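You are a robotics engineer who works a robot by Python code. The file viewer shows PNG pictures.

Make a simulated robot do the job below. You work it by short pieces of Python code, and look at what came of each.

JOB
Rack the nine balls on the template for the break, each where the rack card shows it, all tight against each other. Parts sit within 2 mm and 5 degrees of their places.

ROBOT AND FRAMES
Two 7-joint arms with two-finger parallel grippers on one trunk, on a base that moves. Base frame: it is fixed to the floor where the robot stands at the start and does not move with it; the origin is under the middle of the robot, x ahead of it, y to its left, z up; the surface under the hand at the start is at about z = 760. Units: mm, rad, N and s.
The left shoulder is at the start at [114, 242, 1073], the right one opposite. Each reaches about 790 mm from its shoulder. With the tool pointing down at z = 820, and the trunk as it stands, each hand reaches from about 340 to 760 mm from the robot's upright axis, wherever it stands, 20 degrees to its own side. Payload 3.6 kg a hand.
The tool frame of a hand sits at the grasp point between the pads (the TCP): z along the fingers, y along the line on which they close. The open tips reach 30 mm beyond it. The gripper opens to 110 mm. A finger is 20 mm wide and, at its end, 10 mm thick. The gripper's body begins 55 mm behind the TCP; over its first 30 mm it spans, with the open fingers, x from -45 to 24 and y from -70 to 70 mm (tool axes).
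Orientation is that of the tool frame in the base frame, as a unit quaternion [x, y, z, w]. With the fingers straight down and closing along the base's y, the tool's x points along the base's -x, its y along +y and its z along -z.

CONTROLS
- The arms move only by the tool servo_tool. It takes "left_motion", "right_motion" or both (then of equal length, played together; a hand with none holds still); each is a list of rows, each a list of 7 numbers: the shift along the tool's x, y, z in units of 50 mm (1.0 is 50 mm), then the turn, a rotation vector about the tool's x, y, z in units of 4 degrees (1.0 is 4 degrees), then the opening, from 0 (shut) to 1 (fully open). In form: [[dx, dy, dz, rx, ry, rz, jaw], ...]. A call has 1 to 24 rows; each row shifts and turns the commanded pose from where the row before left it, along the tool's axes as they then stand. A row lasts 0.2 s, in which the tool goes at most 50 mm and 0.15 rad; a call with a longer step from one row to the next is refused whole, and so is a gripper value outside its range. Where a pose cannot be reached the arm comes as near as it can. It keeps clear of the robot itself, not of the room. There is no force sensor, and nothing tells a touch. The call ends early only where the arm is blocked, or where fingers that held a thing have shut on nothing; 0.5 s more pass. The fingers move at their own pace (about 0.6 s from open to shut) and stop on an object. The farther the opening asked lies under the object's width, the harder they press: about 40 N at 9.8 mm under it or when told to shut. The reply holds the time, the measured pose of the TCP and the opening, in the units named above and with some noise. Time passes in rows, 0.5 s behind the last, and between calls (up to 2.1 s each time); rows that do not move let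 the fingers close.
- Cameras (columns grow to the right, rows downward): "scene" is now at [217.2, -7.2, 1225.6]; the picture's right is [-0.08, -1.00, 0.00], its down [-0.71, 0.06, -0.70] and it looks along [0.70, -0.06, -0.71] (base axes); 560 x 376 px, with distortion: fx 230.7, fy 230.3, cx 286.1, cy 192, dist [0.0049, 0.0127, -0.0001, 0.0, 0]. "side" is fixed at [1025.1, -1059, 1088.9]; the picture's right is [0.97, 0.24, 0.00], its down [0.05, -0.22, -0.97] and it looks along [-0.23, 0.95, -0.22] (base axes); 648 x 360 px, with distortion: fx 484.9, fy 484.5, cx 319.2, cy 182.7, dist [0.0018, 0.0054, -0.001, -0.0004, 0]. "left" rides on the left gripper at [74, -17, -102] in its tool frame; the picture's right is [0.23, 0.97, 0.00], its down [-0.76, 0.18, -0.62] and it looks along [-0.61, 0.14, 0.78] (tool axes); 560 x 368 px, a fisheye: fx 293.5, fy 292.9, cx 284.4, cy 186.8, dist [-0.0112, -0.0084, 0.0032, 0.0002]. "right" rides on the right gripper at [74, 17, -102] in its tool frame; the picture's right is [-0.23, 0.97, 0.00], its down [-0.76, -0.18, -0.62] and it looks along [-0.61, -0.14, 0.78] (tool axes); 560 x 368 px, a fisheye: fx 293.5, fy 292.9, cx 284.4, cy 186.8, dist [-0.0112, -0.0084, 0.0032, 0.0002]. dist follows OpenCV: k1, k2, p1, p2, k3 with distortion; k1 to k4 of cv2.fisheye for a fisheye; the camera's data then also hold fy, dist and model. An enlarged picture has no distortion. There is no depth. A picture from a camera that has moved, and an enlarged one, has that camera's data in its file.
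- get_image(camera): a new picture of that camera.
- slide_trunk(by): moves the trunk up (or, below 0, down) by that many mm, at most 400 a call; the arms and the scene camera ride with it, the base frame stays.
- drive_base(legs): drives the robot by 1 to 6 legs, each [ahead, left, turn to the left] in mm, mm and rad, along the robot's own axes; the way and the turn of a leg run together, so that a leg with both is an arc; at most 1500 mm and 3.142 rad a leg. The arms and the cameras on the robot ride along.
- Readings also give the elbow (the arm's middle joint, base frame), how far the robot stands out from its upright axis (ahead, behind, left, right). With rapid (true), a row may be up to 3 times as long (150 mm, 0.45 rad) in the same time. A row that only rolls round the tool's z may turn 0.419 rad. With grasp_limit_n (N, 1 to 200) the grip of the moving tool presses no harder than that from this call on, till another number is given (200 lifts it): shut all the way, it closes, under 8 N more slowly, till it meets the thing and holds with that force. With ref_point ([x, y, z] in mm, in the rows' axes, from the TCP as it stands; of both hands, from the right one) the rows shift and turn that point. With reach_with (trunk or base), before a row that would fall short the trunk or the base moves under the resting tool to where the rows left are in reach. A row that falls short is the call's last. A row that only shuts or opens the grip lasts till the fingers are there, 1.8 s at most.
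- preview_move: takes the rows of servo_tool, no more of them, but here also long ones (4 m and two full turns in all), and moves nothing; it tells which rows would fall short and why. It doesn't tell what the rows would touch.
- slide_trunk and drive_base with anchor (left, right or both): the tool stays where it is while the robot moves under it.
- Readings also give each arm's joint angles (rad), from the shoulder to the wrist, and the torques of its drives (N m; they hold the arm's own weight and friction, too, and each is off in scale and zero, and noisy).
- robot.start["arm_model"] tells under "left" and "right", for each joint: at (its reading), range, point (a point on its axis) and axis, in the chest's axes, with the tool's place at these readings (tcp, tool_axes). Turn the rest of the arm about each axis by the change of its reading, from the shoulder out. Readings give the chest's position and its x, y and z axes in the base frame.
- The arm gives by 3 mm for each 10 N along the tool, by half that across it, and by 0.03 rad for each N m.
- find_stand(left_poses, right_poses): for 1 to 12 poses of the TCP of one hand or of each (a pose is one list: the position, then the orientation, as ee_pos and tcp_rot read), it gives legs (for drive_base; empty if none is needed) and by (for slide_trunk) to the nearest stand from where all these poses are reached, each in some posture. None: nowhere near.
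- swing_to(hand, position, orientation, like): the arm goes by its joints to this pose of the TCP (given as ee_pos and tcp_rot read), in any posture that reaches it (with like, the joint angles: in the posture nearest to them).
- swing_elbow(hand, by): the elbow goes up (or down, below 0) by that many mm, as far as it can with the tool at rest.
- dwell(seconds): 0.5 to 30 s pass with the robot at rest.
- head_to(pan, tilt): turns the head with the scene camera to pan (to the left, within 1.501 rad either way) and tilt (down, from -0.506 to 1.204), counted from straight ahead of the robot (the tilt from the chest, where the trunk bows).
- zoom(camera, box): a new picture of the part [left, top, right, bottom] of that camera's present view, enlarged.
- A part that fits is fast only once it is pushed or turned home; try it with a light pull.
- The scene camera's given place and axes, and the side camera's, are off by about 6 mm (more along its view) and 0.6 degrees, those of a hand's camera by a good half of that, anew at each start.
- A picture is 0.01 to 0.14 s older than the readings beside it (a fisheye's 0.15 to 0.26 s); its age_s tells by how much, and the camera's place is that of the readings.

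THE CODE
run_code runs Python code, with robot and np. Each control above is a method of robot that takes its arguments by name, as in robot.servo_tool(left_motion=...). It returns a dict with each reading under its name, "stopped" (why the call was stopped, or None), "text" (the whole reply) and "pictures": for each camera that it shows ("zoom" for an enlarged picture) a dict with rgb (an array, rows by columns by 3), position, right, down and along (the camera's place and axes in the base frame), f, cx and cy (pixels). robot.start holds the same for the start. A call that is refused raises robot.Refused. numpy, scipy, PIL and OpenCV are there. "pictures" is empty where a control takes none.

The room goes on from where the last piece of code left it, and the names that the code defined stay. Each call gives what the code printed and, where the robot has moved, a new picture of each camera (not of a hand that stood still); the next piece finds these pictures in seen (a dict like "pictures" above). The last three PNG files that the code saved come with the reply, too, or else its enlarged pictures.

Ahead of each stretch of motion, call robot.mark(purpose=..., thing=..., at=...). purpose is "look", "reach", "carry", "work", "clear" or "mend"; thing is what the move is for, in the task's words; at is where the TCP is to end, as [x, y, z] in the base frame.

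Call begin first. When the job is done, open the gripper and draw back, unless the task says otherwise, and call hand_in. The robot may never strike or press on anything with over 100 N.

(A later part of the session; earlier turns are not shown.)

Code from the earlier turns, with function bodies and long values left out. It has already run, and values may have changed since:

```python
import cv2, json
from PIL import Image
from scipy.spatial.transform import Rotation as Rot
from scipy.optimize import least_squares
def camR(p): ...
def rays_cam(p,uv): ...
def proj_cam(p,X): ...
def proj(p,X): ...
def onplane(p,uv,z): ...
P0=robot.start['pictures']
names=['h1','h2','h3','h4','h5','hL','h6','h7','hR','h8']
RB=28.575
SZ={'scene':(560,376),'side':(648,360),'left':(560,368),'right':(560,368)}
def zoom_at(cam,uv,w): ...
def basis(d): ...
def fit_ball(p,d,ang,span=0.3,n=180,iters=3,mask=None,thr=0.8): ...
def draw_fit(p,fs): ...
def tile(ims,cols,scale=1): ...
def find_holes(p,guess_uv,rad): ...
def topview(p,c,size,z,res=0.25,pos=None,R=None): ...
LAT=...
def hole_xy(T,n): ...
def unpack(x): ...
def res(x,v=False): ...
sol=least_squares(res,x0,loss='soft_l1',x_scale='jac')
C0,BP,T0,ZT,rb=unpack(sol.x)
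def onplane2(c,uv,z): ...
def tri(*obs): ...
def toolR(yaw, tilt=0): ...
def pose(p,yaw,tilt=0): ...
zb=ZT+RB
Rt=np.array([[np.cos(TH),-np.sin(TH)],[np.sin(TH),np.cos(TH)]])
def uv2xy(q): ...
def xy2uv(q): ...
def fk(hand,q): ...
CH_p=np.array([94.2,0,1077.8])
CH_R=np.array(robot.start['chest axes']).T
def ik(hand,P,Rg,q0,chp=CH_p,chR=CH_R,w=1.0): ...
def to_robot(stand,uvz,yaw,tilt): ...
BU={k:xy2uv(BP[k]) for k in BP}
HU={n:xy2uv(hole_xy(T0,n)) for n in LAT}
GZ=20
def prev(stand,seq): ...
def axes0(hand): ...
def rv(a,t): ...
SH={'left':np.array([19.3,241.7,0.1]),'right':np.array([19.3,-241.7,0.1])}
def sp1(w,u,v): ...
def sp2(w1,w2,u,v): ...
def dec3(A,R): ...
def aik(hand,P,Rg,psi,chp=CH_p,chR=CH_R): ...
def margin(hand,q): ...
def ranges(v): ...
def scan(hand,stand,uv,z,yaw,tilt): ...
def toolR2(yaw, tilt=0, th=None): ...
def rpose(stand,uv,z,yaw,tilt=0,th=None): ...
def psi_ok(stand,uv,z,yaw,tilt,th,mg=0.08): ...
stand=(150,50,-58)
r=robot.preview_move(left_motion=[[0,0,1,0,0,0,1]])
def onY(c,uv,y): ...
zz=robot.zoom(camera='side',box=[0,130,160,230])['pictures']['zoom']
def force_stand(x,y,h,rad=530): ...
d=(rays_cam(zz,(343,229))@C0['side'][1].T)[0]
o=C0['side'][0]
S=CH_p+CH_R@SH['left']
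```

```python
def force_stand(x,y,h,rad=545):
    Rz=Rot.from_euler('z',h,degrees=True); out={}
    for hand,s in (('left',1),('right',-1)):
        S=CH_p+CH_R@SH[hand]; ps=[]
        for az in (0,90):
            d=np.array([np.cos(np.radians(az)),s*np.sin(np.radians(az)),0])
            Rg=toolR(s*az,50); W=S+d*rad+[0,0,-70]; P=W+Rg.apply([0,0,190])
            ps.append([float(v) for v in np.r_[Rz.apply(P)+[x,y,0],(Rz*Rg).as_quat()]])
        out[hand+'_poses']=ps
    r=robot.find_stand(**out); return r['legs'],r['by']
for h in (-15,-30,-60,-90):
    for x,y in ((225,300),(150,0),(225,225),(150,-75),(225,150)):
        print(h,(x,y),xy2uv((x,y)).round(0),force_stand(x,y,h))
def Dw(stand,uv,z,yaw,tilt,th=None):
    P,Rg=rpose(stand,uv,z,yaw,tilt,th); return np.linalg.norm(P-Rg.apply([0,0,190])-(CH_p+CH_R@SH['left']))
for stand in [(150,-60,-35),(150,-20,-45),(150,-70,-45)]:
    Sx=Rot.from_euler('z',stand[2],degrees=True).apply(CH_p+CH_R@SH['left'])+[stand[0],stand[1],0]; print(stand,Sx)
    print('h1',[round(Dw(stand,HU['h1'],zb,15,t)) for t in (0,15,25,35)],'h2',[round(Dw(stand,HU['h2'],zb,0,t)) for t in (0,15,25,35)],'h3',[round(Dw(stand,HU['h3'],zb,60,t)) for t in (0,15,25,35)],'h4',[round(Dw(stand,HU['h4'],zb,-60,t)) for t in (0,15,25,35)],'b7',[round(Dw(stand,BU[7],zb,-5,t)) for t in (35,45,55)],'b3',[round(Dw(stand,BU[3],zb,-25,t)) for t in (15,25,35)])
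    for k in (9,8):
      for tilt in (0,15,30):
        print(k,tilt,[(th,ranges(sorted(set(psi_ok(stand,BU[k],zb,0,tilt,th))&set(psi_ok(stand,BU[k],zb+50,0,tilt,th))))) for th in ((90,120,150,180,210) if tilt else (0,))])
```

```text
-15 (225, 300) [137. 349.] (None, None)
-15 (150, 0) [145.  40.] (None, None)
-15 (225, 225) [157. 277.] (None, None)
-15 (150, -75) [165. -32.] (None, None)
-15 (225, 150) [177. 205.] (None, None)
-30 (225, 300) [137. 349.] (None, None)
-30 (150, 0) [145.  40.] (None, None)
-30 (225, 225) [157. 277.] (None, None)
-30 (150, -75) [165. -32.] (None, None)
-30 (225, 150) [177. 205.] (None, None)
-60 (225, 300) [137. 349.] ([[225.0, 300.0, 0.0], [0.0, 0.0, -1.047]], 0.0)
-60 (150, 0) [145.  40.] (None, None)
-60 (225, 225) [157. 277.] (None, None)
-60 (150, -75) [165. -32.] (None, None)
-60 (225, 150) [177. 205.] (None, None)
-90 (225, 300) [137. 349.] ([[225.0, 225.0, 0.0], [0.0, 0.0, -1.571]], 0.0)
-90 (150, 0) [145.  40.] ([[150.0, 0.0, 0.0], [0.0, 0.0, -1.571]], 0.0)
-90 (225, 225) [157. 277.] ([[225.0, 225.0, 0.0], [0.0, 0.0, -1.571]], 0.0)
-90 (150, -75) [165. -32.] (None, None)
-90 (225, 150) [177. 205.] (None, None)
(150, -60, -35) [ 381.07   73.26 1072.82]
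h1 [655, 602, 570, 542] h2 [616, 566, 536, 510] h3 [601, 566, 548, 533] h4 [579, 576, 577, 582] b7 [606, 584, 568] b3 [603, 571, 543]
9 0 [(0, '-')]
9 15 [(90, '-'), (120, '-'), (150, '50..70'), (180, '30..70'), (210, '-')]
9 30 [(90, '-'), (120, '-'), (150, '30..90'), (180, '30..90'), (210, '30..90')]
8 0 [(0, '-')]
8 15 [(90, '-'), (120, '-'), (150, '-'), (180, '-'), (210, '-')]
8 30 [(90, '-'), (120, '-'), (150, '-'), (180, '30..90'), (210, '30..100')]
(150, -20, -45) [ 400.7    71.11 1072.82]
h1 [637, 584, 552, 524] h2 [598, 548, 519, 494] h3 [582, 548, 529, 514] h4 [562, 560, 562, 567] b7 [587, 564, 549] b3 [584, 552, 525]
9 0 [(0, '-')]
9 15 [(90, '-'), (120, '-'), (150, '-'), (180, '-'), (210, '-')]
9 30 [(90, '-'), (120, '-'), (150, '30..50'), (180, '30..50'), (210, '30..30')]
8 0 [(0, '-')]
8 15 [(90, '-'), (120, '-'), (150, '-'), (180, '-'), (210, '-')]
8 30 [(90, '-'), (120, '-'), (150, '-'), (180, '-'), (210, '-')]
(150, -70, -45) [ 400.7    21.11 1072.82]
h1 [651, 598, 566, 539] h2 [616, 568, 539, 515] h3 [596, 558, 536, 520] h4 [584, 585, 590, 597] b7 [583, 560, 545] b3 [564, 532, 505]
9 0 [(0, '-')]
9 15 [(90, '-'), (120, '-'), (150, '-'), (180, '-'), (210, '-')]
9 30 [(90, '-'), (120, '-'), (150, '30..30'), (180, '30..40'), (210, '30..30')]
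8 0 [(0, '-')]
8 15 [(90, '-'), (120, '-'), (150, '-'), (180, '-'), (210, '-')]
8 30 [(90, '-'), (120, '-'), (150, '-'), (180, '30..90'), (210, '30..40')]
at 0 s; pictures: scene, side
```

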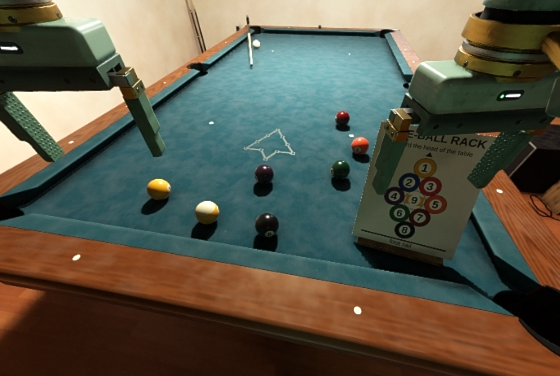

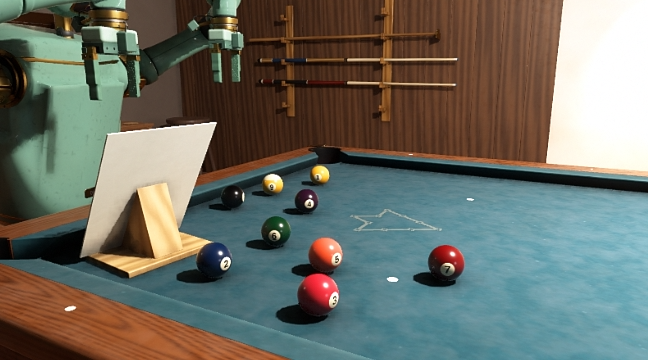

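```python
card=np.array([[632.3,-241.8,999.3],[553.1,-431.7,1000.3],[431.5,-382.4,775],[509,-190.8,778.9]])
cardU=np.c_[card[:,:2]@Rt,card[:,2]]; print(cardU)
print('base corners',[xy2uv(q) for q in onplane2('side',[(130,272),(211,241),(87,257)],774)])
g=np.linspace(0,1,25)
CP=np.array([(cardU[0]*a+cardU[1]*(1-a))*b+(cardU[3]*a+cardU[2]*(1-a))*(1-b) for a in g for b in g])
def segd(a,b,X):
    t=np.clip((X-a)@(b-a)/((b-a)@(b-a)),0,1); return np.linalg.norm(X-a-t[:,None]*(b-a),axis=1).min()
def clear(stand,uv,z,yaw,tilt,th=None):
    P,Rg=rpose(stand,uv,z,yaw,tilt,th); X=Rot.from_euler('z',-stand[2],degrees=True).apply(CP-[stand[0],stand[1],0])
    S=CH_p+CH_R@SH['left']; W=P-Rg.apply([0,0,190]); o=[]
    for ps in (30,50,70,90,110):
        s=aik('left',P,Rg.as_matrix(),np.radians(ps))
        if s: E=s[0][1]; o.append((ps,round(segd(S,E,X)),round(segd(E,W,X))))
    Xt=Rg.inv().apply(X-P); bx=np.linalg.norm(np.maximum(0,np.maximum(np.array([-45,-75,-140])-Xt,Xt-np.array([105,75,30]))),axis=1).min()
    return o,'hand',round(bx),'D',round(np.linalg.norm(W-S)),ranges(psi_ok(stand,uv,z,yaw,tilt,th))
SA=(128,-20,-25); SB=(146,70,-58); SC=(138,310,-45)
for n,a in {'b2':(BU[2],zb,-70,12,180),'b2b':(BU[2],zb,-90,0),'b3':(BU[3],zb,-28,25),'b5':(BU[5],zb,0,0),'b6':(BU[6],zb,-50,0),'b7':(BU[7],zb,-8,38),'h2':(HU['h2'],zb,0,10),'h3':(HU['h3'],zb,-60,0),'h5':(HU['h5'],zb,60,0),'h6':(HU['h6'],zb,-30,0)}.items(): print(n,clear(SB,*a))
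for n,a in {'b9':(BU[9],zb,10,-15),'h9':(HU['h9'],zb,10,15),'b4':(BU[4],zb,30,0),'h4':(HU['h4'],zb,55,15)}.items(): print(n,clear(SA,*a))
for n,a in {'b8':(BU[8],zb,-20,-10),'h8':(HU['h8'],zb,0,0),'b1':(BU[1],zb,0,-20),'h1':(HU['h1'],zb,0,20)}.items(): print(n,clear(SC,*a))
def prev2(seq):
    p=np.array(robot.start['left_ee_pos']); R=Rot.from_quat(robot.start['left_tcp_rot']); rows=[]
    for s in seq:
        P,Rg=rpose(*s)
        rows.append([float(v) for v in np.r_[R.inv().apply(P-p)/50,np.degrees((R.inv()*Rg).as_rotvec())/4,0.7]]); p,R=P,Rg
    return robot.preview_move(left_motion=rows)['text']
seq=[(SA,BU[9],zb+60,10,-15),(SA,BU[9],zb,10,-15),(SA,HU['h9'],zb+50,10,15),(SA,BU[4],zb+50,30,0),(SA,HU['h4'],zb+50,55,15),(SB,HU['h4'],zb+70,55,15),(SB,BU[2],zb+50,-70,12,180),(SB,HU['h2'],zb+50,0,10),(SB,BU[3],zb+50,-28,25),(SB,HU['h3'],zb+50,-60,0)]
print(prev2(seq))
print(prev2([(SB,BU[5],zb+50,0,0),(SB,HU['h5'],zb+50,60,0),(SB,BU[7],zb+30,-8,38),(SB,HU['h7'],zb+50,0,0),(SB,BU[6],zb+50,-50,0),(SB,HU['h6'],zb+60,-30,0),(SC,BU[8],zb+60,-20,-10),(SC,HU['h8'],zb+60,0,0),(SC,BU[1],zb+60,0,-20),(SC,HU['h1'],zb+60,0,20)]))
```

```text
[[ 673.92  -64.06  999.3 ]
 [ 648.34 -268.21 1000.3 ]
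 [ 517.99 -253.2   775.  ]
 [ 541.48  -47.86  778.9 ]]
base corners [array([ 645.52, -254.66]), array([660.83, -78.49]), array([ 526.44, -246.12])]
b2 ([(30, 190, 113), (50, 182, 109), (70, 173, 100), (90, 164, 92), (110, 156, 84)], 'hand', 32, 'D', 489, '60..120')
b2b ([(30, 206, 89), (50, 194, 89), (70, 183, 82), (90, 173, 71), (110, 164, 63)], 'hand', 35, 'D', 454, '60..120')
b3 ([(30, 141, 119), (50, 141, 118), (70, 138, 116), (90, 133, 111), (110, 126, 104)], 'hand', 168, 'D', 558, '50..120')
b5 ([(30, 201, 168), (50, 207, 173), (70, 209, 174), (90, 205, 171), (110, 195, 164)], 'hand', 136, 'D', 531, '60..120')
b6 ([(30, 273, 105), (50, 280, 105), (70, 284, 105), (90, 281, 105), (110, 270, 105)], 'hand', 45, 'D', 379, '30..80')
b7 ([(30, 183, 183), (50, 194, 195), (70, 200, 201), (90, 201, 202), (110, 195, 197)], 'hand', 272, 'D', 574, '50..120')
h2 ([(30, 294, 343), (50, 300, 358), (70, 301, 365), (90, 299, 364), (110, 293, 357)], 'hand', 305, 'D', 545, '30..110')
h3 ([(30, 268, 300), (50, 278, 314), (70, 281, 320), (90, 279, 319), (110, 272, 312)], 'hand', 317, 'D', 566, '40..80')
h5 ([(30, 287, 304), (50, 296, 315), (70, 299, 320), (90, 296, 320), (110, 288, 315)], 'hand', 229, 'D', 513, '30..110')
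h6 ([(30, 308, 357), (50, 309, 367), (70, 309, 371), (90, 309, 371), (110, 306, 367)], 'hand', 307, 'D', 486, '30..120')
b9 ([(30, 391, 387), (50, 391, 387), (70, 391, 387), (90, 391, 387), (110, 391, 387)], 'hand', 280, 'D', 317, '30..110')
h9 ([(30, 348, 320), (50, 363, 330), (70, 367, 335), (90, 364, 335), (110, 353, 333)], 'hand', 241, 'D', 538, '60..120')
b4 ([(30, 390, 274), (50, 391, 274), (70, 391, 274), (90, 391, 274), (110, 388, 274)], 'hand', 151, 'D', 382, '30..50,80..110')
h4 ([(30, 338, 329), (50, 352, 341), (70, 356, 347), (90, 354, 348), (110, 345, 344)], 'hand', 297, 'D', 563, '50..120')
b8 ([(30, 426, 224), (50, 436, 224), (70, 448, 224), (90, 459, 224), (110, 462, 224)], 'hand', 117, 'D', 319, '50..120')
h8 ([(30, 494, 330), (50, 517, 330), (70, 527, 330), (90, 527, 330), (110, 520, 330)], 'hand', 228, 'D', 463, '60..120')
b1 ([(30, 539, 539), (50, 539, 539), (70, 539, 539), (90, 539, 539), (110, 539, 539)], 'hand', 450, 'D', 295, '30..110')
h1 ([(30, 425, 385), (50, 441, 391), (70, 452, 394), (90, 455, 395), (110, 450, 394)], 'hand', 305, 'D', 582, '50..120')
every row is in reach
every row is in reach
at 0 s; pictures: scene, side
```

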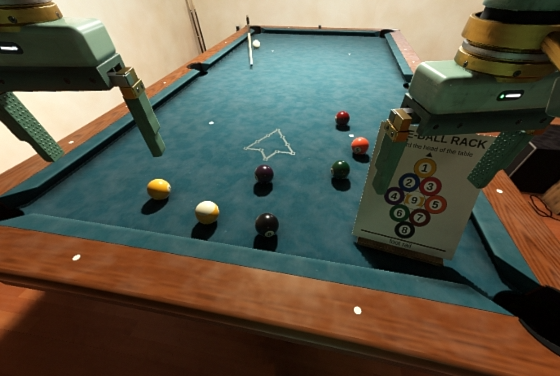

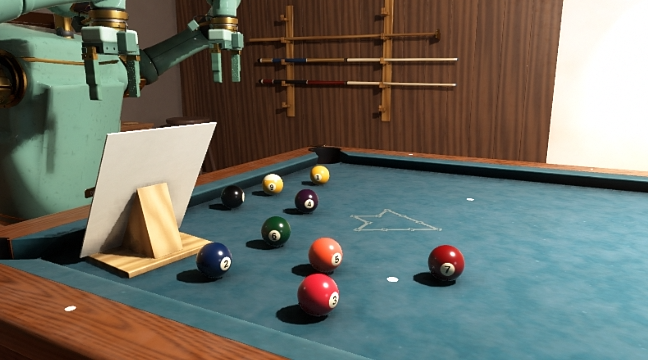

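```python
def pproj(p,pos,R,X): return proj_cam(p,(np.asarray(X,float).reshape(-1,3)-pos)@R)
Pl=np.array(robot.start['left_ee_pos']); Rl=Rot.from_quat(robot.start['left_tcp_rot'])
ims=[]; FZ={}
for c,w in (('left',70),('scene',50),('side',50)):
    for s in (-1,1):
        X=Pl+Rl.apply([[10,s*55,10],[10,s*55,30],[-10,s*55,30],[-10,s*55,10]])
        uv=pproj(P0[c],*C0[c],X[1:3]).mean(0); p=zoom_at(c,uv,w); FZ[(c,s)]=p
        q=pproj(p,*C0[c],X); im=p['rgb'].copy()
        if c=='left': im=(255*(im/255.)**0.6).astype(np.uint8)
        cv2.polylines(im,[np.round(q).astype(np.int32)],False,(255,0,0),1); ims.append(im); print(c,s,q[1:3].ravel(),p['f']/np.linalg.norm(X[1]-C0[c][0]))
tile(ims[:2],2).save('a.png'); tile(ims[2:4],2).save('b.png'); tile(ims[4:],2).save('c.png')
```

```text
left -1 [297.67 165.58 300.43 416.42] 12.868786450246882
left 1 [323.22 177.3  207.47 394.42] 12.76034181091553
scene -1 [251.67 238.47 305.72 137.48] 7.676483814918073
scene 1 [224.78 240.97 329.53 134.72] 6.54024184035615
side -1 [278.05 179.54 369.98 179.93] 4.75448500340754
side 1 [280.83 179.37 366.67 179.69] 4.429094188092482
at 0 s; pictures: a.png, b.png, c.png
```

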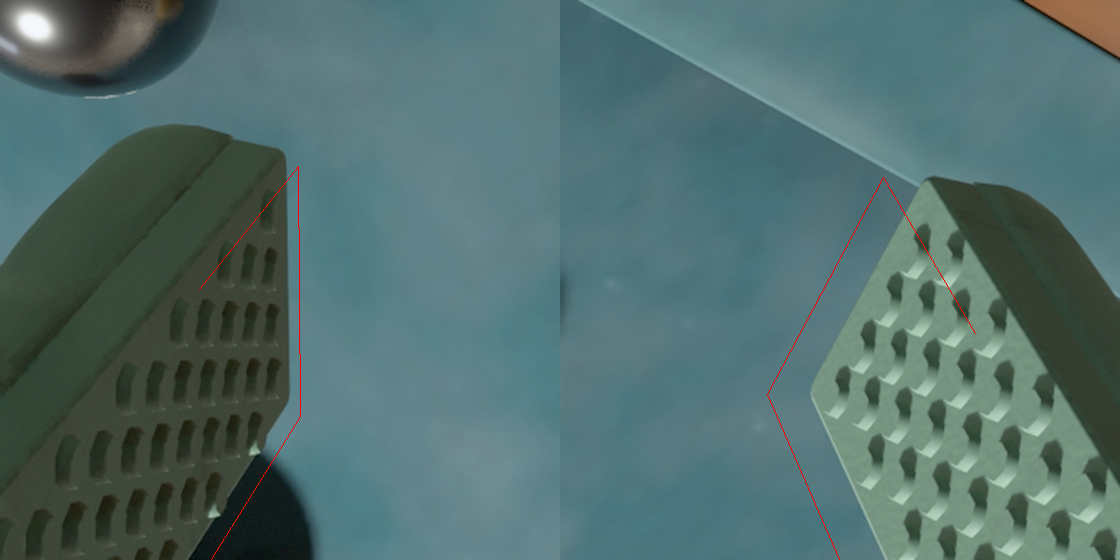

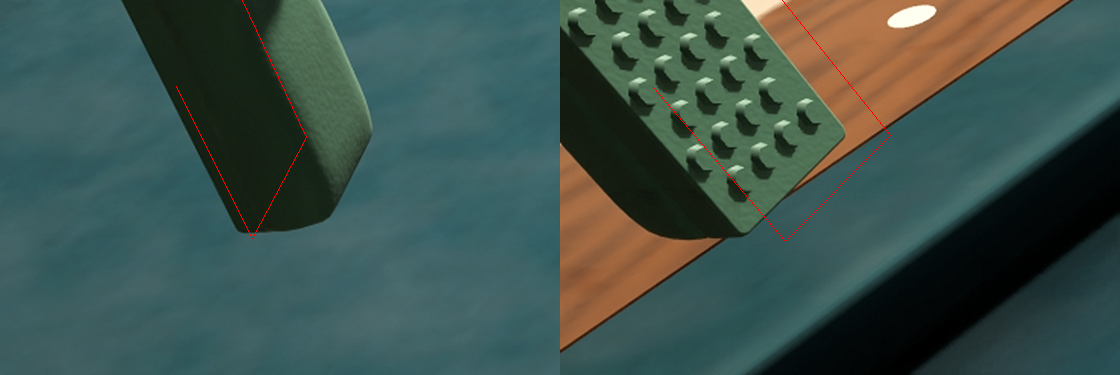

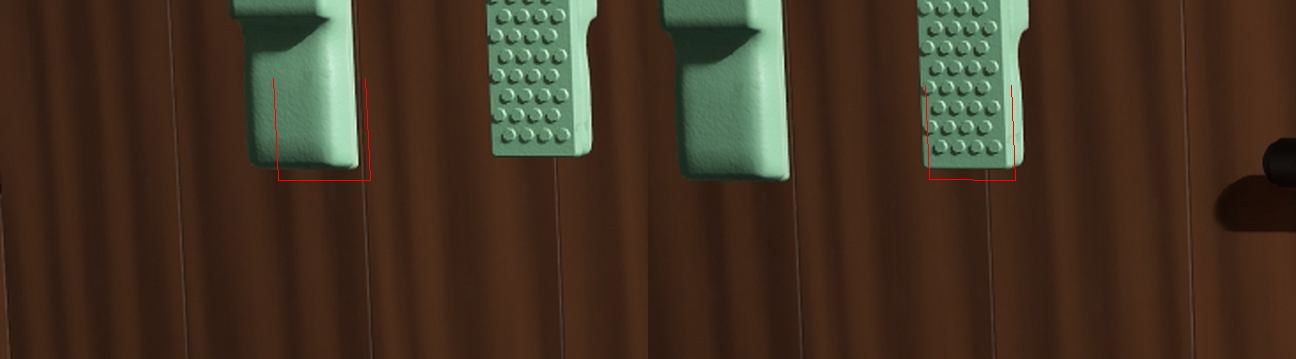

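```python
fpts=[('left',-1,1,(286,150)),('left',-1,-1,(289,400)),('left',1,1,(369,175)),('left',1,-1,(250,392)),('scene',-1,1,(238,233)),('scene',1,1,(185,238)),('scene',1,-1,(287,134)),('side',-1,-1,(359,167.5)),('side',1,1,(275,167.5)),('side',1,-1,(360,168))]
def res2(x,v=False):
    r=list(res(x[:48])); C=unpack(x[:48])[0]; e=x[48:]
    P=Pl+e[:3]; R=Rot.from_rotvec(e[3:6])*Rl
    r+=list(e[:3]/0.5)+list(e[3:6]/0.002)+[(e[6]-10)/0.5,(e[7]-55.7)/0.7,(x[47]-RB)/0.03]
    for c,s,sx,uv in fpts:
        d=pproj(FZ[(c,s)],*C[c],P+R.apply([sx*e[6],s*e[7],30]))[0]-uv; r+=list(d/1.5)
        if v: print(c,s,sx,d)
    return np.array(r)
sol2=least_squares(res2,np.r_[sol.x,np.zeros(6),10,55.7],loss='soft_l1',x_scale='jac'); res2(sol2.x,True)
C0,BP,T0,ZT,rb=unpack(sol2.x[:48]); e=sol2.x[48:]
print(sol2.x[:24].reshape(4,6)*[1,1,1,57.3,57.3,57.3]); print(BP,T0,np.degrees(T0[2]),ZT,rb,e*[1,1,1,57.3,57.3,57.3,1,1])
Pt=Pl+e[:3]; Rtl=Rot.from_rotvec(e[3:6])*Rl
HC_p=Rtl.inv().apply(C0['left'][0]-Pt); HC_R=Rtl.as_matrix().T@C0['left'][1]; print(HC_p,HC_R)
for i in range(4):
    r=robot.get_image(camera='left'); print({k:v for k,v in r.items() if k not in('pictures','text')}, r['pictures']['left']['position'])
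```

```text
left -1 1 [-0.27 -0.07]
left -1 -1 [0.37 1.07]
left 1 1 [-0.44  0.09]
left 1 -1 [ 0.3  -1.35]
scene -1 1 [0.19 0.78]
scene 1 1 [-1.86 -0.46]
scene 1 -1 [ 1.1  -0.84]
side -1 -1 [-0.74  0.07]
side 1 1 [1.04 0.41]
side 1 -1 [-0.59  0.18]
[[-6.09 -5.82  4.04  0.31 -0.63  0.08]
 [ 1.55 -0.39 -0.72 -0.14  0.07 -0.02]
 [ 6.02  0.81 -3.66 -0.01 -0.01 -0.15]
 [ 0.37 -1.92 -1.13 -0.08 -0.02  0.13]]
{1: array([697.63, 301.36]), 2: array([ 684.91, -378.71]), 3: array([ 879.78, -462.11]), 4: array([735.53,  11.81]), 5: array([ 856.22, -315.04]), 6: array([ 736.19, -216.57]), 7: array([1052.31, -304.63]), 8: array([549.59,   7.74]), 9: array([601.19, 155.75])} [944.97 -19.27  -0.27  57.16] -15.504105815602042 759.8489699607263 28.569935632586432 [-0.07  0.07  0.08 -0.01 -0.   -0.03  9.74 56.  ]
[ 67.83 -17.17 -96.86] [[ 0.23 -0.76 -0.61]
 [ 0.97  0.18  0.14]
 [-0.   -0.62  0.78]]
{'stopped': None, 'taken': ''} [ 393.9  170.6 1190.1]
{'stopped': None, 'taken': ''} [ 393.9  170.6 1190.1]
{'stopped': None, 'taken': ''} [ 393.9  170.6 1190.1]
{'stopped': None, 'taken': ''} [ 393.9  170.6 1190.1]
at 0 s; pictures: none, as the robot has not moved
```

```python
from scipy.interpolate import BSpline
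TH=T0[2]; THd=np.degrees(TH); Rt=np.array([[np.cos(TH),-np.sin(TH)],[np.sin(TH),np.cos(TH)]]); zb=ZT+RB
BU={k:xy2uv(BP[k]) for k in BP}; HU={n:xy2uv(hole_xy(T0,n)) for n in LAT}
HOLE={n:np.r_[hole_xy(T0,n),zb] for n in LAT}; BALL={k:np.r_[BP[k],zb] for k in BP}
def ori(yaw,tilt=0,th=None): return toolR2(yaw+THd,tilt,None if th is None else th+THd)
ST={'P':Pl.copy(),'R':Rl,'jaw':110.,'last':robot.start}
UP=np.array([0,0,1.])
def sstep(s,a,b):
    t=np.clip((s-a)/(b-a),0,1); return t*t*(3-2*t)
def plan(pts,R1=None,jaw=None,vmax=44,rot=(0.0,0.85),jw=(0.0,0.6),nmin=2,slow_end=0):
    R1=ST['R'] if R1 is None else R1; jaw=ST['jaw'] if jaw is None else jaw
    C=np.array([ST['P']]+[np.asarray(p,float) for p in pts]); k=min(2,len(C)-1)
    sp=BSpline(np.r_[[0]*k,np.linspace(0,1,len(C)-k+1),[1]*k],C,k); X=sp(np.linspace(0,1,1500))
    ds=np.linalg.norm(np.diff(X,axis=0),axis=1)+1e-9; L=np.r_[0,np.cumsum(ds)]; s=L/L[-1]
    w=(ST['R'].inv()*R1).as_rotvec(); a=0.5*sstep(s,*rot)+0.5*np.clip((s-rot[0])/(rot[1]-rot[0]),0,1)
    acc=16.
    v=np.minimum(vmax,np.sqrt(2*acc*np.minimum(L[1:],(L[-1]-L[:-1])*0.7)))
    dt=np.maximum(ds/v,np.diff(a)*np.linalg.norm(w)/0.14); T=np.r_[0,np.cumsum(dt)]
    n=max(nmin,int(np.ceil(T[-1]))); out=[]
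    for t in np.linspace(0,T[-1],n+1)[1:]:
        P=np.array([np.interp(t,T,X[:,i]) for i in range(3)])
        out.append((P,ST['R']*Rot.from_rotvec(w*np.interp(t,T,a)),ST['jaw']+(jaw-ST['jaw'])*float(sstep(np.interp(t,T,s),*jw))))
    return out
def to_rows(seq):
    p,R=ST['P'],ST['R']; rows=[]
    for P,Rg,j in seq:
        rows.append([float(v) for v in np.r_[R.inv().apply(P-p)/50,np.degrees((R.inv()*Rg).as_rotvec())/4,min(1,j/110)]]); p,R=P,Rg
    return rows
def report(r):
    print('stopped',r['stopped'],'t',r['t'],'tcp',r['left_ee_pos'],'err',np.array(r['left_ee_pos'])-ST['P'],'rot err',np.degrees((Rot.from_quat(r['left_tcp_rot'])*ST['R'].inv()).as_rotvec()),'w',r['left_gripper_width'])
    print('  q',r['left_joint angles'],'elbow',r['left_elbow'],'chest',r['chest position'],'base',r['robot x, y, heading'])
def go(seq,check=True,**kw):
    rows=to_rows(seq); assert len(rows)<=24,len(rows)
    if check:
        t=robot.preview_move(left_motion=rows)['text']; assert 'every row is in reach' in t,t
    r=robot.servo_tool(left_motion=rows,**kw)
    ST['P'],ST['R'],ST['jaw']=seq[-1]; ST['last']=r; report(r)
    if r['stopped']: print(r['text'])
    return r
def mark(purpose,thing,at): robot.mark(purpose=purpose,thing=thing,at=[float(round(v,1)) for v in at])
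G0=np.array([0,0,20.])
R9=ori(10,12); Pg=BALL[9]-R9.apply(G0)
mark('reach','9 ball',Pg)
r=go(plan([Pg+UP*130,Pg],R9,80))
```

```text
stopped None t 2.8 tcp [597.4, 156.0, 807.4] err [ 0.35 -0.15 -0.59] rot err [ 0.13  0.04 -0.13] w 79.8
  q [1.705, 0.585, -1.634, 1.611, 1.745, -1.576, 1.438] elbow [385.5, 391.6, 1037.7] chest [94.5, -0.3, 1077.8] base [0.3, -1.5, -0.002]
at 3 s; pictures: scene, left, side
```

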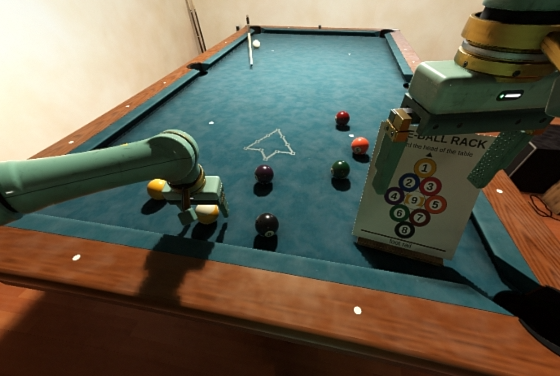

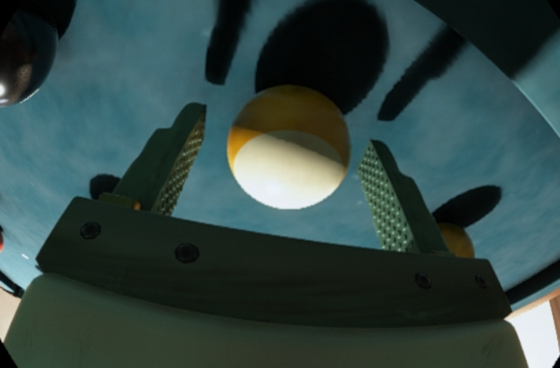

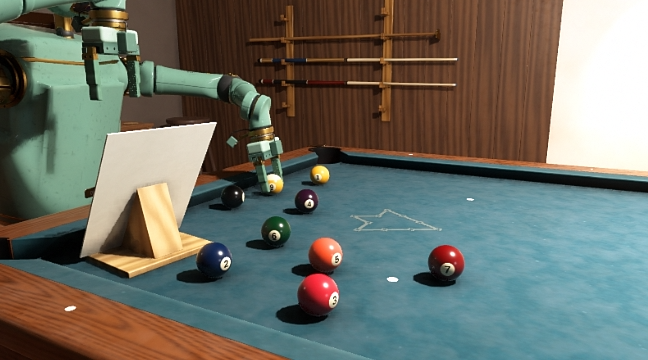

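```python
def ball_in_hand(guess=G0,span=0.15,w=165,save='a.png'):
    Xc=(np.asarray(guess,float)-HC_p)@HC_R; D=np.linalg.norm(Xc)
    p=zoom_at('left',proj_cam(P0['left'],Xc)[0],w*135/D)
    f=fit_ball(p,Xc/D,np.arcsin(RB/D),span=span)
    g=HC_p+HC_R@f['d']*f['dist']; print('in hand',g,f['n'],round(f['rms'],2))
    if save: Image.fromarray(draw_fit(p,[f])).save(save)
    return g
g=ball_in_hand()
def hold(j): return (ST['P'],ST['R'],j)
if np.linalg.norm(g-G0)<3:
    go([hold(66),hold(58),hold(52),hold(52)])
    g=ball_in_hand(save='b.png')
```

```text
in hand [ 0.99  0.82 19.83] 147 0.31
stopped None t 4.0 tcp [596.3, 155.5, 808.3] err [-0.75 -0.65  0.31] rot err [ 0.14  0.15 -0.13] w 55.7
  q [1.707, 0.585, -1.634, 1.613, 1.749, -1.578, 1.44] elbow [385.5, 391.6, 1037.7] chest [94.3, -0.4, 1077.8] base [0.3, -1.5, -0.002]
in hand [ 0.8  -0.14 19.96] 136 0.24
at 4 s; pictures: scene, left, side, a.png, b.png
```

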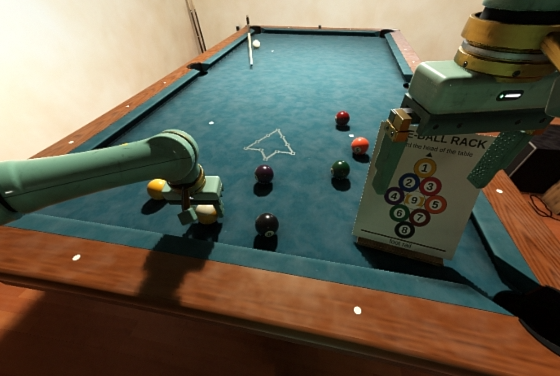

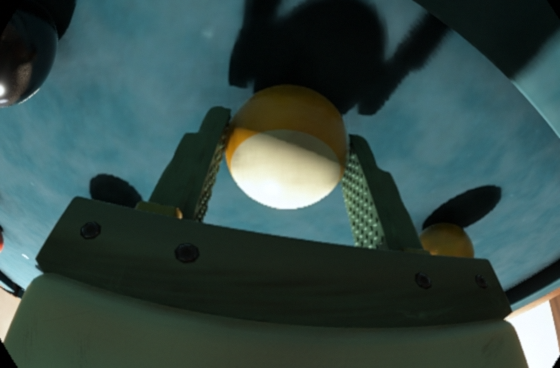

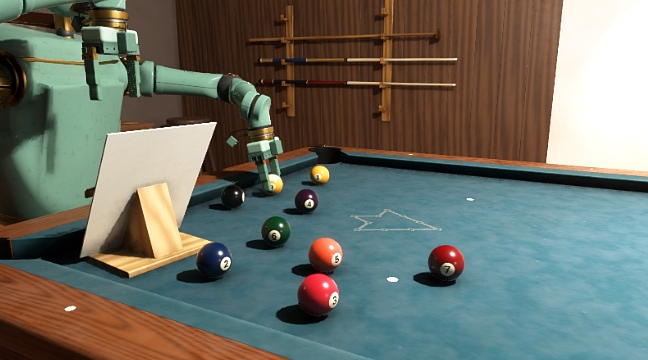

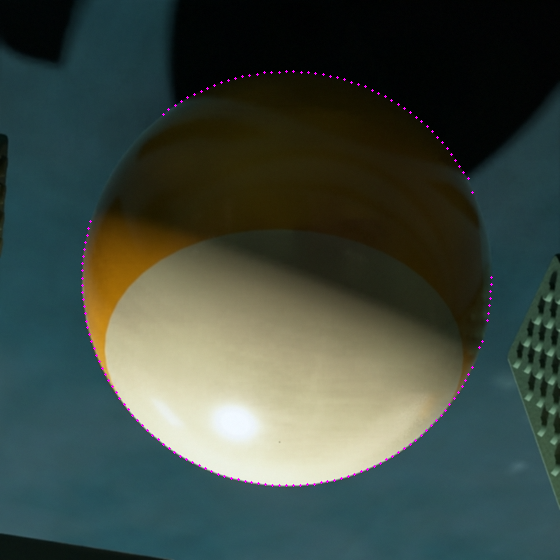

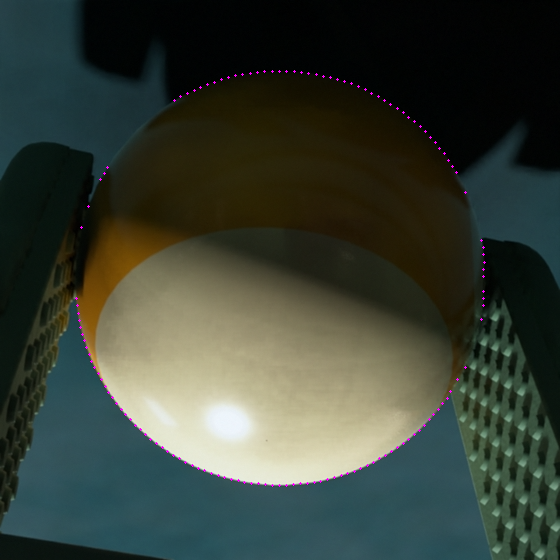

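```python
G=g.copy()
print(psi_ok(SA,(675,255),zb+80,10,15,None),Dw((0,0,15.5),(675,255),zb+80,10,15),Dw(SA,(675,255),zb+80,10,15))
R9=ori(10,15); Pm=np.r_[uv2xy((675,255)),zb+80]-R9.apply(G)
def leg_to(stand):
    x,y,h=ST['last']['robot x, y, heading']; t=uv2xy(stand[:2]); dh=np.radians(stand[2])+TH-h
    d=Rot.from_euler('z',-h).apply([t[0]-x,t[1]-y,0])[:2]
    return d,dh
d,dh=leg_to(SA); print(d,dh)
mark('carry','9 ball',Pm)
r=go(plan([ST['P']+UP*75,Pm],R9))
print(robot.drive_base.__doc__)
```

```text
[30, 40, 50, 60, 70, 80, 90, 100, 110] 577.5899249362055 304.0186203847406
[117.8  -51.75] -0.7049300070584388
stopped None t 6.7 tcp [713.1, 63.8, 888.5] err [-1.14 -2.05  0.59] rot err [ 0.03 -0.08 -0.04] w 55.7
  q [1.815, 0.072, -1.515, 0.787, 1.859, -1.653, 1.127] elbow [424.4, 233.9, 1068.2] chest [94.6, -0.4, 1077.7] base [0.3, -1.5, -0.002]
None
at 7 s; pictures: scene, left, side
```

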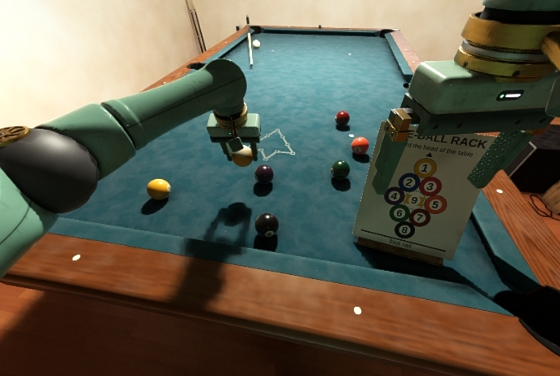

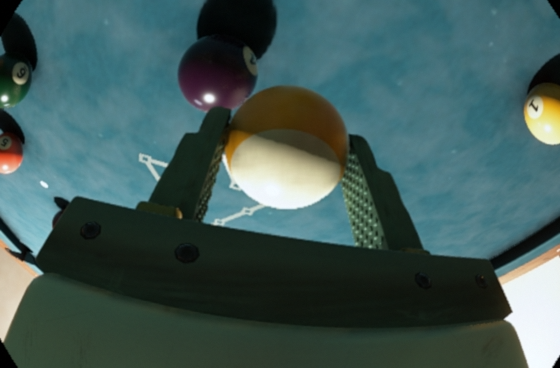

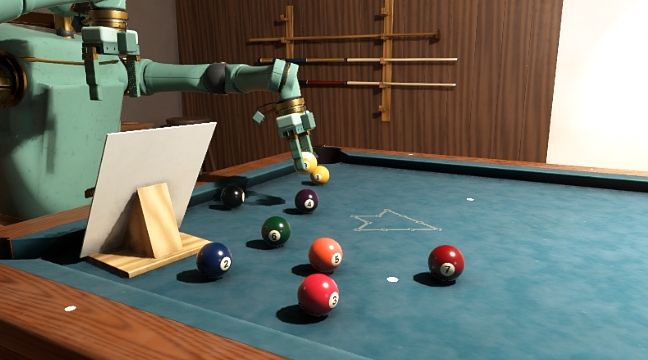

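```python
def arc(d,dh):
    v=Rot.from_euler('z',-dh/2).apply([d[0],d[1],0])[:2]/np.sinc(dh/2/np.pi); return [float(v[0]),float(v[1]),float(dh)]
leg=arc(d,dh); print(leg)
mark('carry','9 ball',ST['P'])
r=robot.drive_base(legs=[leg],anchor='left'); ST['last']=r; print(r['text'])
print(xy2uv(r['robot x, y, heading'][:2]),np.degrees(r['robot x, y, heading'][2])-THd)
if not r['stopped']:
    mark('look','template',ST['P'])
    r=robot.head_to(pan=1.15,tilt=0.55); ST['last']=r; print(r['text'])
```

```text
[131.12159628199055, -8.070717993040091, -0.7049300070584388]
t: 12.9
left_ee_pos: [709.3, 79.7, 888.9]
left_tcp_rot: [0.038, 0.991, -0.006, 0.129]
left_gripper_width: 55.7
left_joint angles: [1.868, 1.81, -1.592, 2.281, 1.885, -1.756, 1.63]
left_joint torques: [3.27, 0.03, 7.0, 0.22, -0.21, -0.08, -0.13]
left_elbow: [515.0, 334.6, 1071.8]
right_ee_pos: [303.0, -455.9, 1065.3]
right_tcp_rot: [0.335, 0.942, 0.001, -0.001]
right_gripper_width: 110.2
right_joint angles: [2.286, 0.867, -1.429, 2.124, -1.885, 2.283, -2.63]
right_joint torques: [11.07, -1.53, 5.96, -3.23, -0.23, -0.12, -0.07]
right_elbow: [65.2, -604.5, 1171.1]
trunk travel left (down, up): [-190.0, 573.0]
robot x, y, heading: [117.7, -48.1, -0.68]
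stands out: [458.0, 287.0, 615.0, 526.0]
chest position: [189.9, -109.6, 1076.6]
chest axes: [[0.7485, -0.6083, -0.2639], [0.6306, 0.7761, -0.0001], [0.2049, -0.1663, 0.9646]]
head pan, tilt: [-0.084, 0.791]
[126.27 -14.89] -23.45702425329394
t: 14.7
left_ee_pos: [709.3, 79.8, 888.9]
left_tcp_rot: [0.038, 0.991, -0.006, 0.129]
left_gripper_width: 55.7
left_joint angles: [1.868, 1.81, -1.592, 2.281, 1.885, -1.756, 1.632]
left_joint torques: [3.5, -0.18, 6.9, -0.03, -0.21, 0.01, -0.17]
left_elbow: [513.9, 337.9, 1067.7]
right_ee_pos: [302.9, -455.7, 1065.3]
right_tcp_rot: [0.335, 0.942, 0.001, -0.001]
right_gripper_width: 110.2
right_joint angles: [2.286, 0.867, -1.429, 2.124, -1.885, 2.283, -2.63]
right_joint torques: [11.43, -1.26, 6.25, -2.98, -0.2, -0.16, -0.08]
right_elbow: [65.2, -604.5, 1171.1]
trunk travel left (down, up): [-190.0, 573.0]
robot x, y, heading: [117.6, -48.1, -0.68]
stands out: [458.0, 287.0, 615.0, 526.0]
chest position: [189.8, -109.4, 1076.6]
chest axes: [[0.7486, -0.6083, -0.2638], [0.6306, 0.7761, -0.0002], [0.2049, -0.1662, 0.9646]]
head pan, tilt: [1.15, 0.552]
at 15 s; pictures: scene, right, left, side
```

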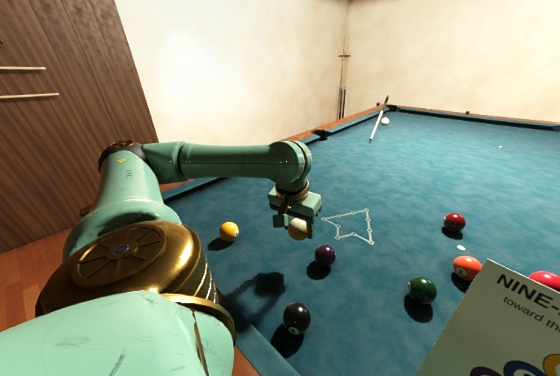

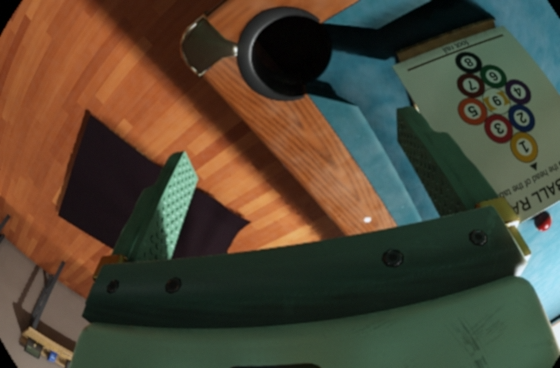

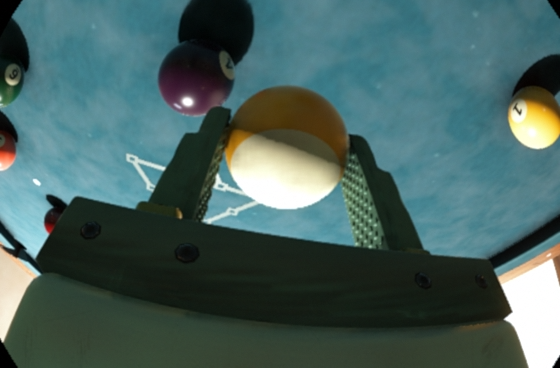

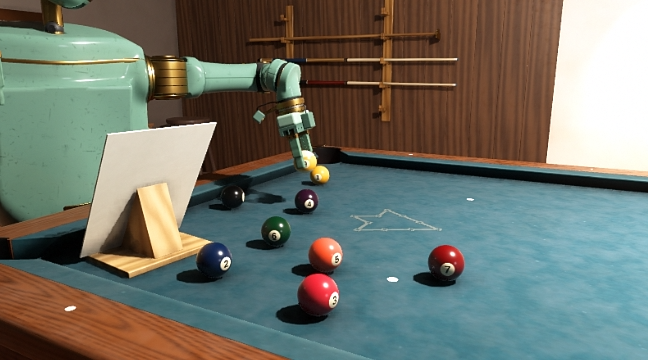

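```python
def sync():
    r=ST['last']; ST['P']=np.array(r['left_ee_pos'],float); ST['R']=Rot.from_quat(r['left_tcp_rot'])
sync()
Rs0=camR(P0['scene']); SC_dp=Rs0.T@(C0['scene'][0]-P0['scene']['position']); SC_dR=Rs0.T@C0['scene'][1]
CAM={'side':C0['side']}
def scene_prior():
    p=robot.get_image(camera='scene')['pictures']['scene']; R=camR(p); return p['position']+R@SC_dp,R@SC_dR
def see_ball(cam,X,span=0.25,mask=None):
    pos,R=CAM[cam]; Xc=(X-pos)@R; D=np.linalg.norm(Xc); uv=proj_cam(P0[cam],Xc)[0]
    w=max(SZ[cam][0]/8,(2.7 if cam=='left' else 5)*RB/D*P0[cam]['f'])
    p=zoom_at(cam,uv,w); f=fit_ball(p,Xc/D,np.arcsin(RB/D),span=span,mask=(lambda e:mask(p,e)) if mask else None); f['p']=p
    return f
def register_scene(balls,holes,prior=None):
    pr=prior or scene_prior(); CAM['scene']=pr; ob=[]; ims=[]
    def solve():
        def rs(x):
            pos=pr[0]+x[:3]; R=Rot.from_rotvec(x[3:]).as_matrix()@pr[1]; r=list(x[:3]/8)+list(x[3:]/0.015)
            for n,X,d in ob:
                Xc=(X-pos)@R; r+=list((Xc/np.linalg.norm(Xc)-d)*1800/0.3)
            return np.array(r)
        s=least_squares(rs,np.zeros(6),loss='soft_l1',x_scale='jac')
        CAM['scene']=(pr[0]+s.x[:3],Rot.from_rotvec(s.x[3:]).as_matrix()@pr[1]); return s
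    for k in balls:
        f=see_ball('scene',BALL[k],span=0.45); ims.append(draw_fit(f['p'],[f]))
        if f['n']>90: ob.append((k,BALL[k],f['d']))
    solve()
    if holes:
        Hs=np.array([np.r_[HOLE[n][:2],ZT+0.3] for n in holes]); uv=pproj(P0['scene'],*CAM['scene'],Hs)
        p=zoom_at('scene',(uv.max(0)+uv.min(0))/2,75); ims.append(p['rgb'])
        for n,X,h in zip(holes,Hs,find_holes(p,pproj(p,*CAM['scene'],Hs),22)):
            if h is not None: ob.append((n,X,rays_cam(p,h[0])[0]))
    s=solve(); print('scene corr',s.x*[1,1,1,57.3,57.3,57.3],{o[0]:round(float(v),2) for o,v in zip(ob,np.linalg.norm(s.fun[6:].reshape(-1,3),axis=1)*0.3)})
    return ims
def locate(X,cams=('scene','side'),span=0.25,z=None,save='b.png'):
    fs={c:see_ball(c,X,span) for c in cams}
    def rs(x):
        r=[]
        for c,f in fs.items():
            E=rays_cam(f['p'],f['pts'])@CAM[c][1].T; r+=list(np.linalg.norm(np.cross(E,x-CAM[c][0]),axis=1)-RB)
        if z is not None: r.append((x[2]-z)*10)
        return np.array(r)
    s=least_squares(rs,X); print('located',s.x,{c:f['n'] for c,f in fs.items()},'rms',round(float(s.fun.std()),2))
    if save: tile([draw_fit(f['p'],[f]) for f in fs.values()],2).save(save)
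    return s.x
ims=register_scene([1,4,8,6,7],names); tile(ims,3,0.7).save('c.png')
G=ball_in_hand(G)
Xr=ST['P']+ST['R'].apply(G); X=locate(Xr,span=0.35); print(X-Xr)
```

```text
scene corr [-0.12  0.21  0.32 -0.03  0.02 -0.02] {1: 0.3, 4: 0.5, 8: 0.16, 6: 0.26, 7: 0.48, 'h1': 0.24, 'h2': 0.15, 'h3': 0.18, 'h4': 0.1, 'h5': 0.24, 'hL': 0.05, 'h6': 0.13, 'h7': 0.27, 'hR': 0.44, 'h8': 0.33}
in hand [ 0.56 -0.14 20.21] 154 0.29
located [714.36  79.12 869.36] {'scene': 106, 'side': 136} rms 0.13
[ 0.46 -0.14  0.14]
at 15 s; pictures: c.png, a.png, b.png
```

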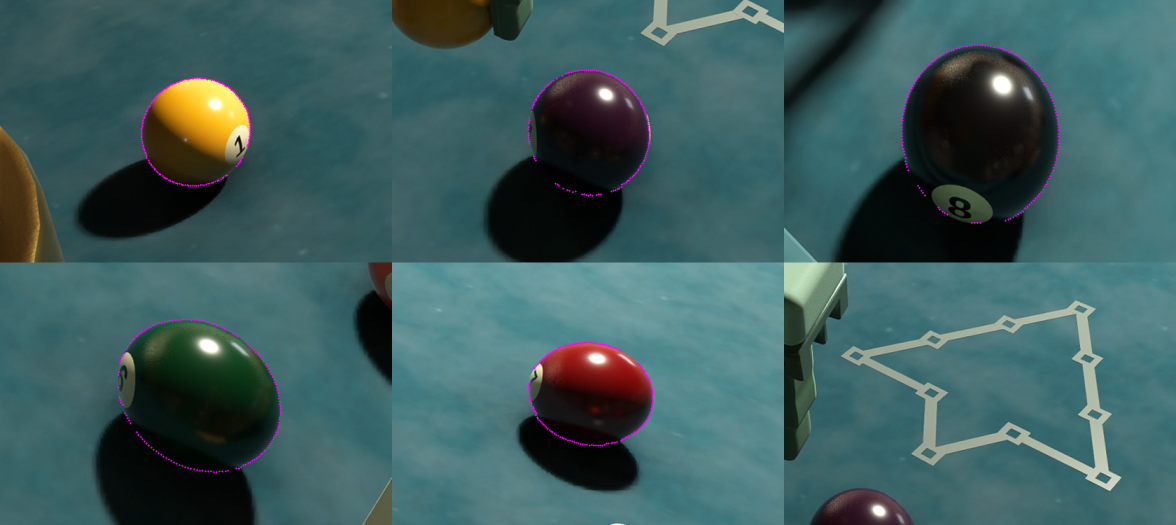

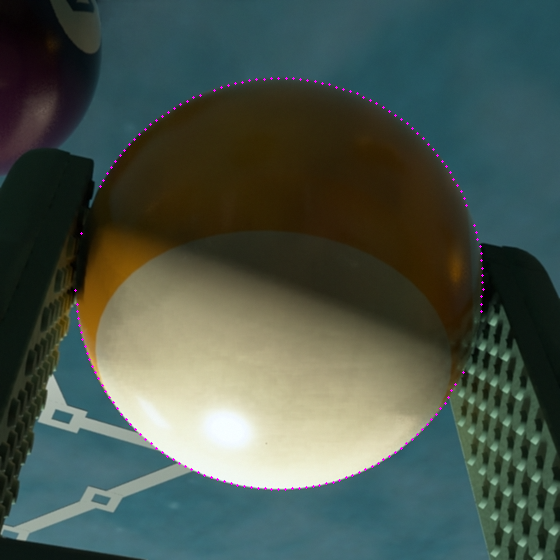

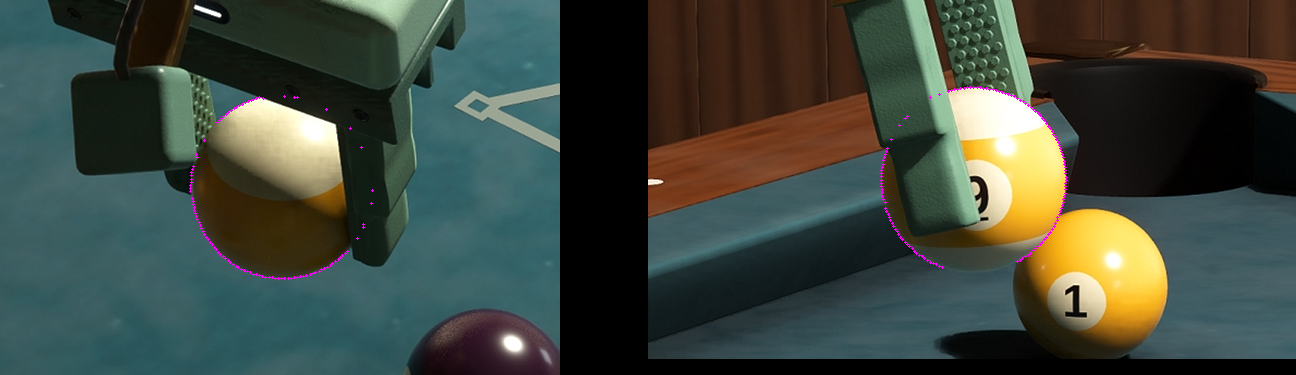

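```python
Rp=ori(0,13); Pf=HOLE['h9']-Rp.apply(G)
mark('carry','9 ball',Pf)
r=go(plan([Pf+UP*80,Pf+UP*5],Rp))
ims=register_scene([1,4,8,6,7],['h8','h7','hR']); tile(ims,3,0.7).save('c.png')
G=ball_in_hand(G)
X=locate(HOLE['h9']+UP*5); print('off',X-HOLE['h9'])
```

```text
stopped None t 17.1 tcp [942.7, -19.8, 814.2] err [ 1.55 -1.73  0.96] rot err [-0.11 -0.09  0.1 ] w 55.7
  q [1.691, 1.023, -1.581, 1.009, 1.892, -1.428, 0.831] elbow [658.9, 147.1, 1044.3] chest [189.9, -109.5, 1076.9] base [117.6, -48.1, -0.68]
scene corr [-0.13  0.31 -0.02 -0.05  0.01 -0.  ] {4: 1.24, 8: 0.17, 6: 0.06, 7: 0.06, 'h8': 0.15, 'h7': 0.34, 'hR': 0.27}
in hand [ 0.75 -0.15 20.04] 142 0.37
located [947.73 -21.59 794.49] {'scene': 133, 'side': 151} rms 0.15
off [ 2.76 -2.32  6.06]
at 17 s; pictures: scene, left, side, c.png, a.png, b.png
```

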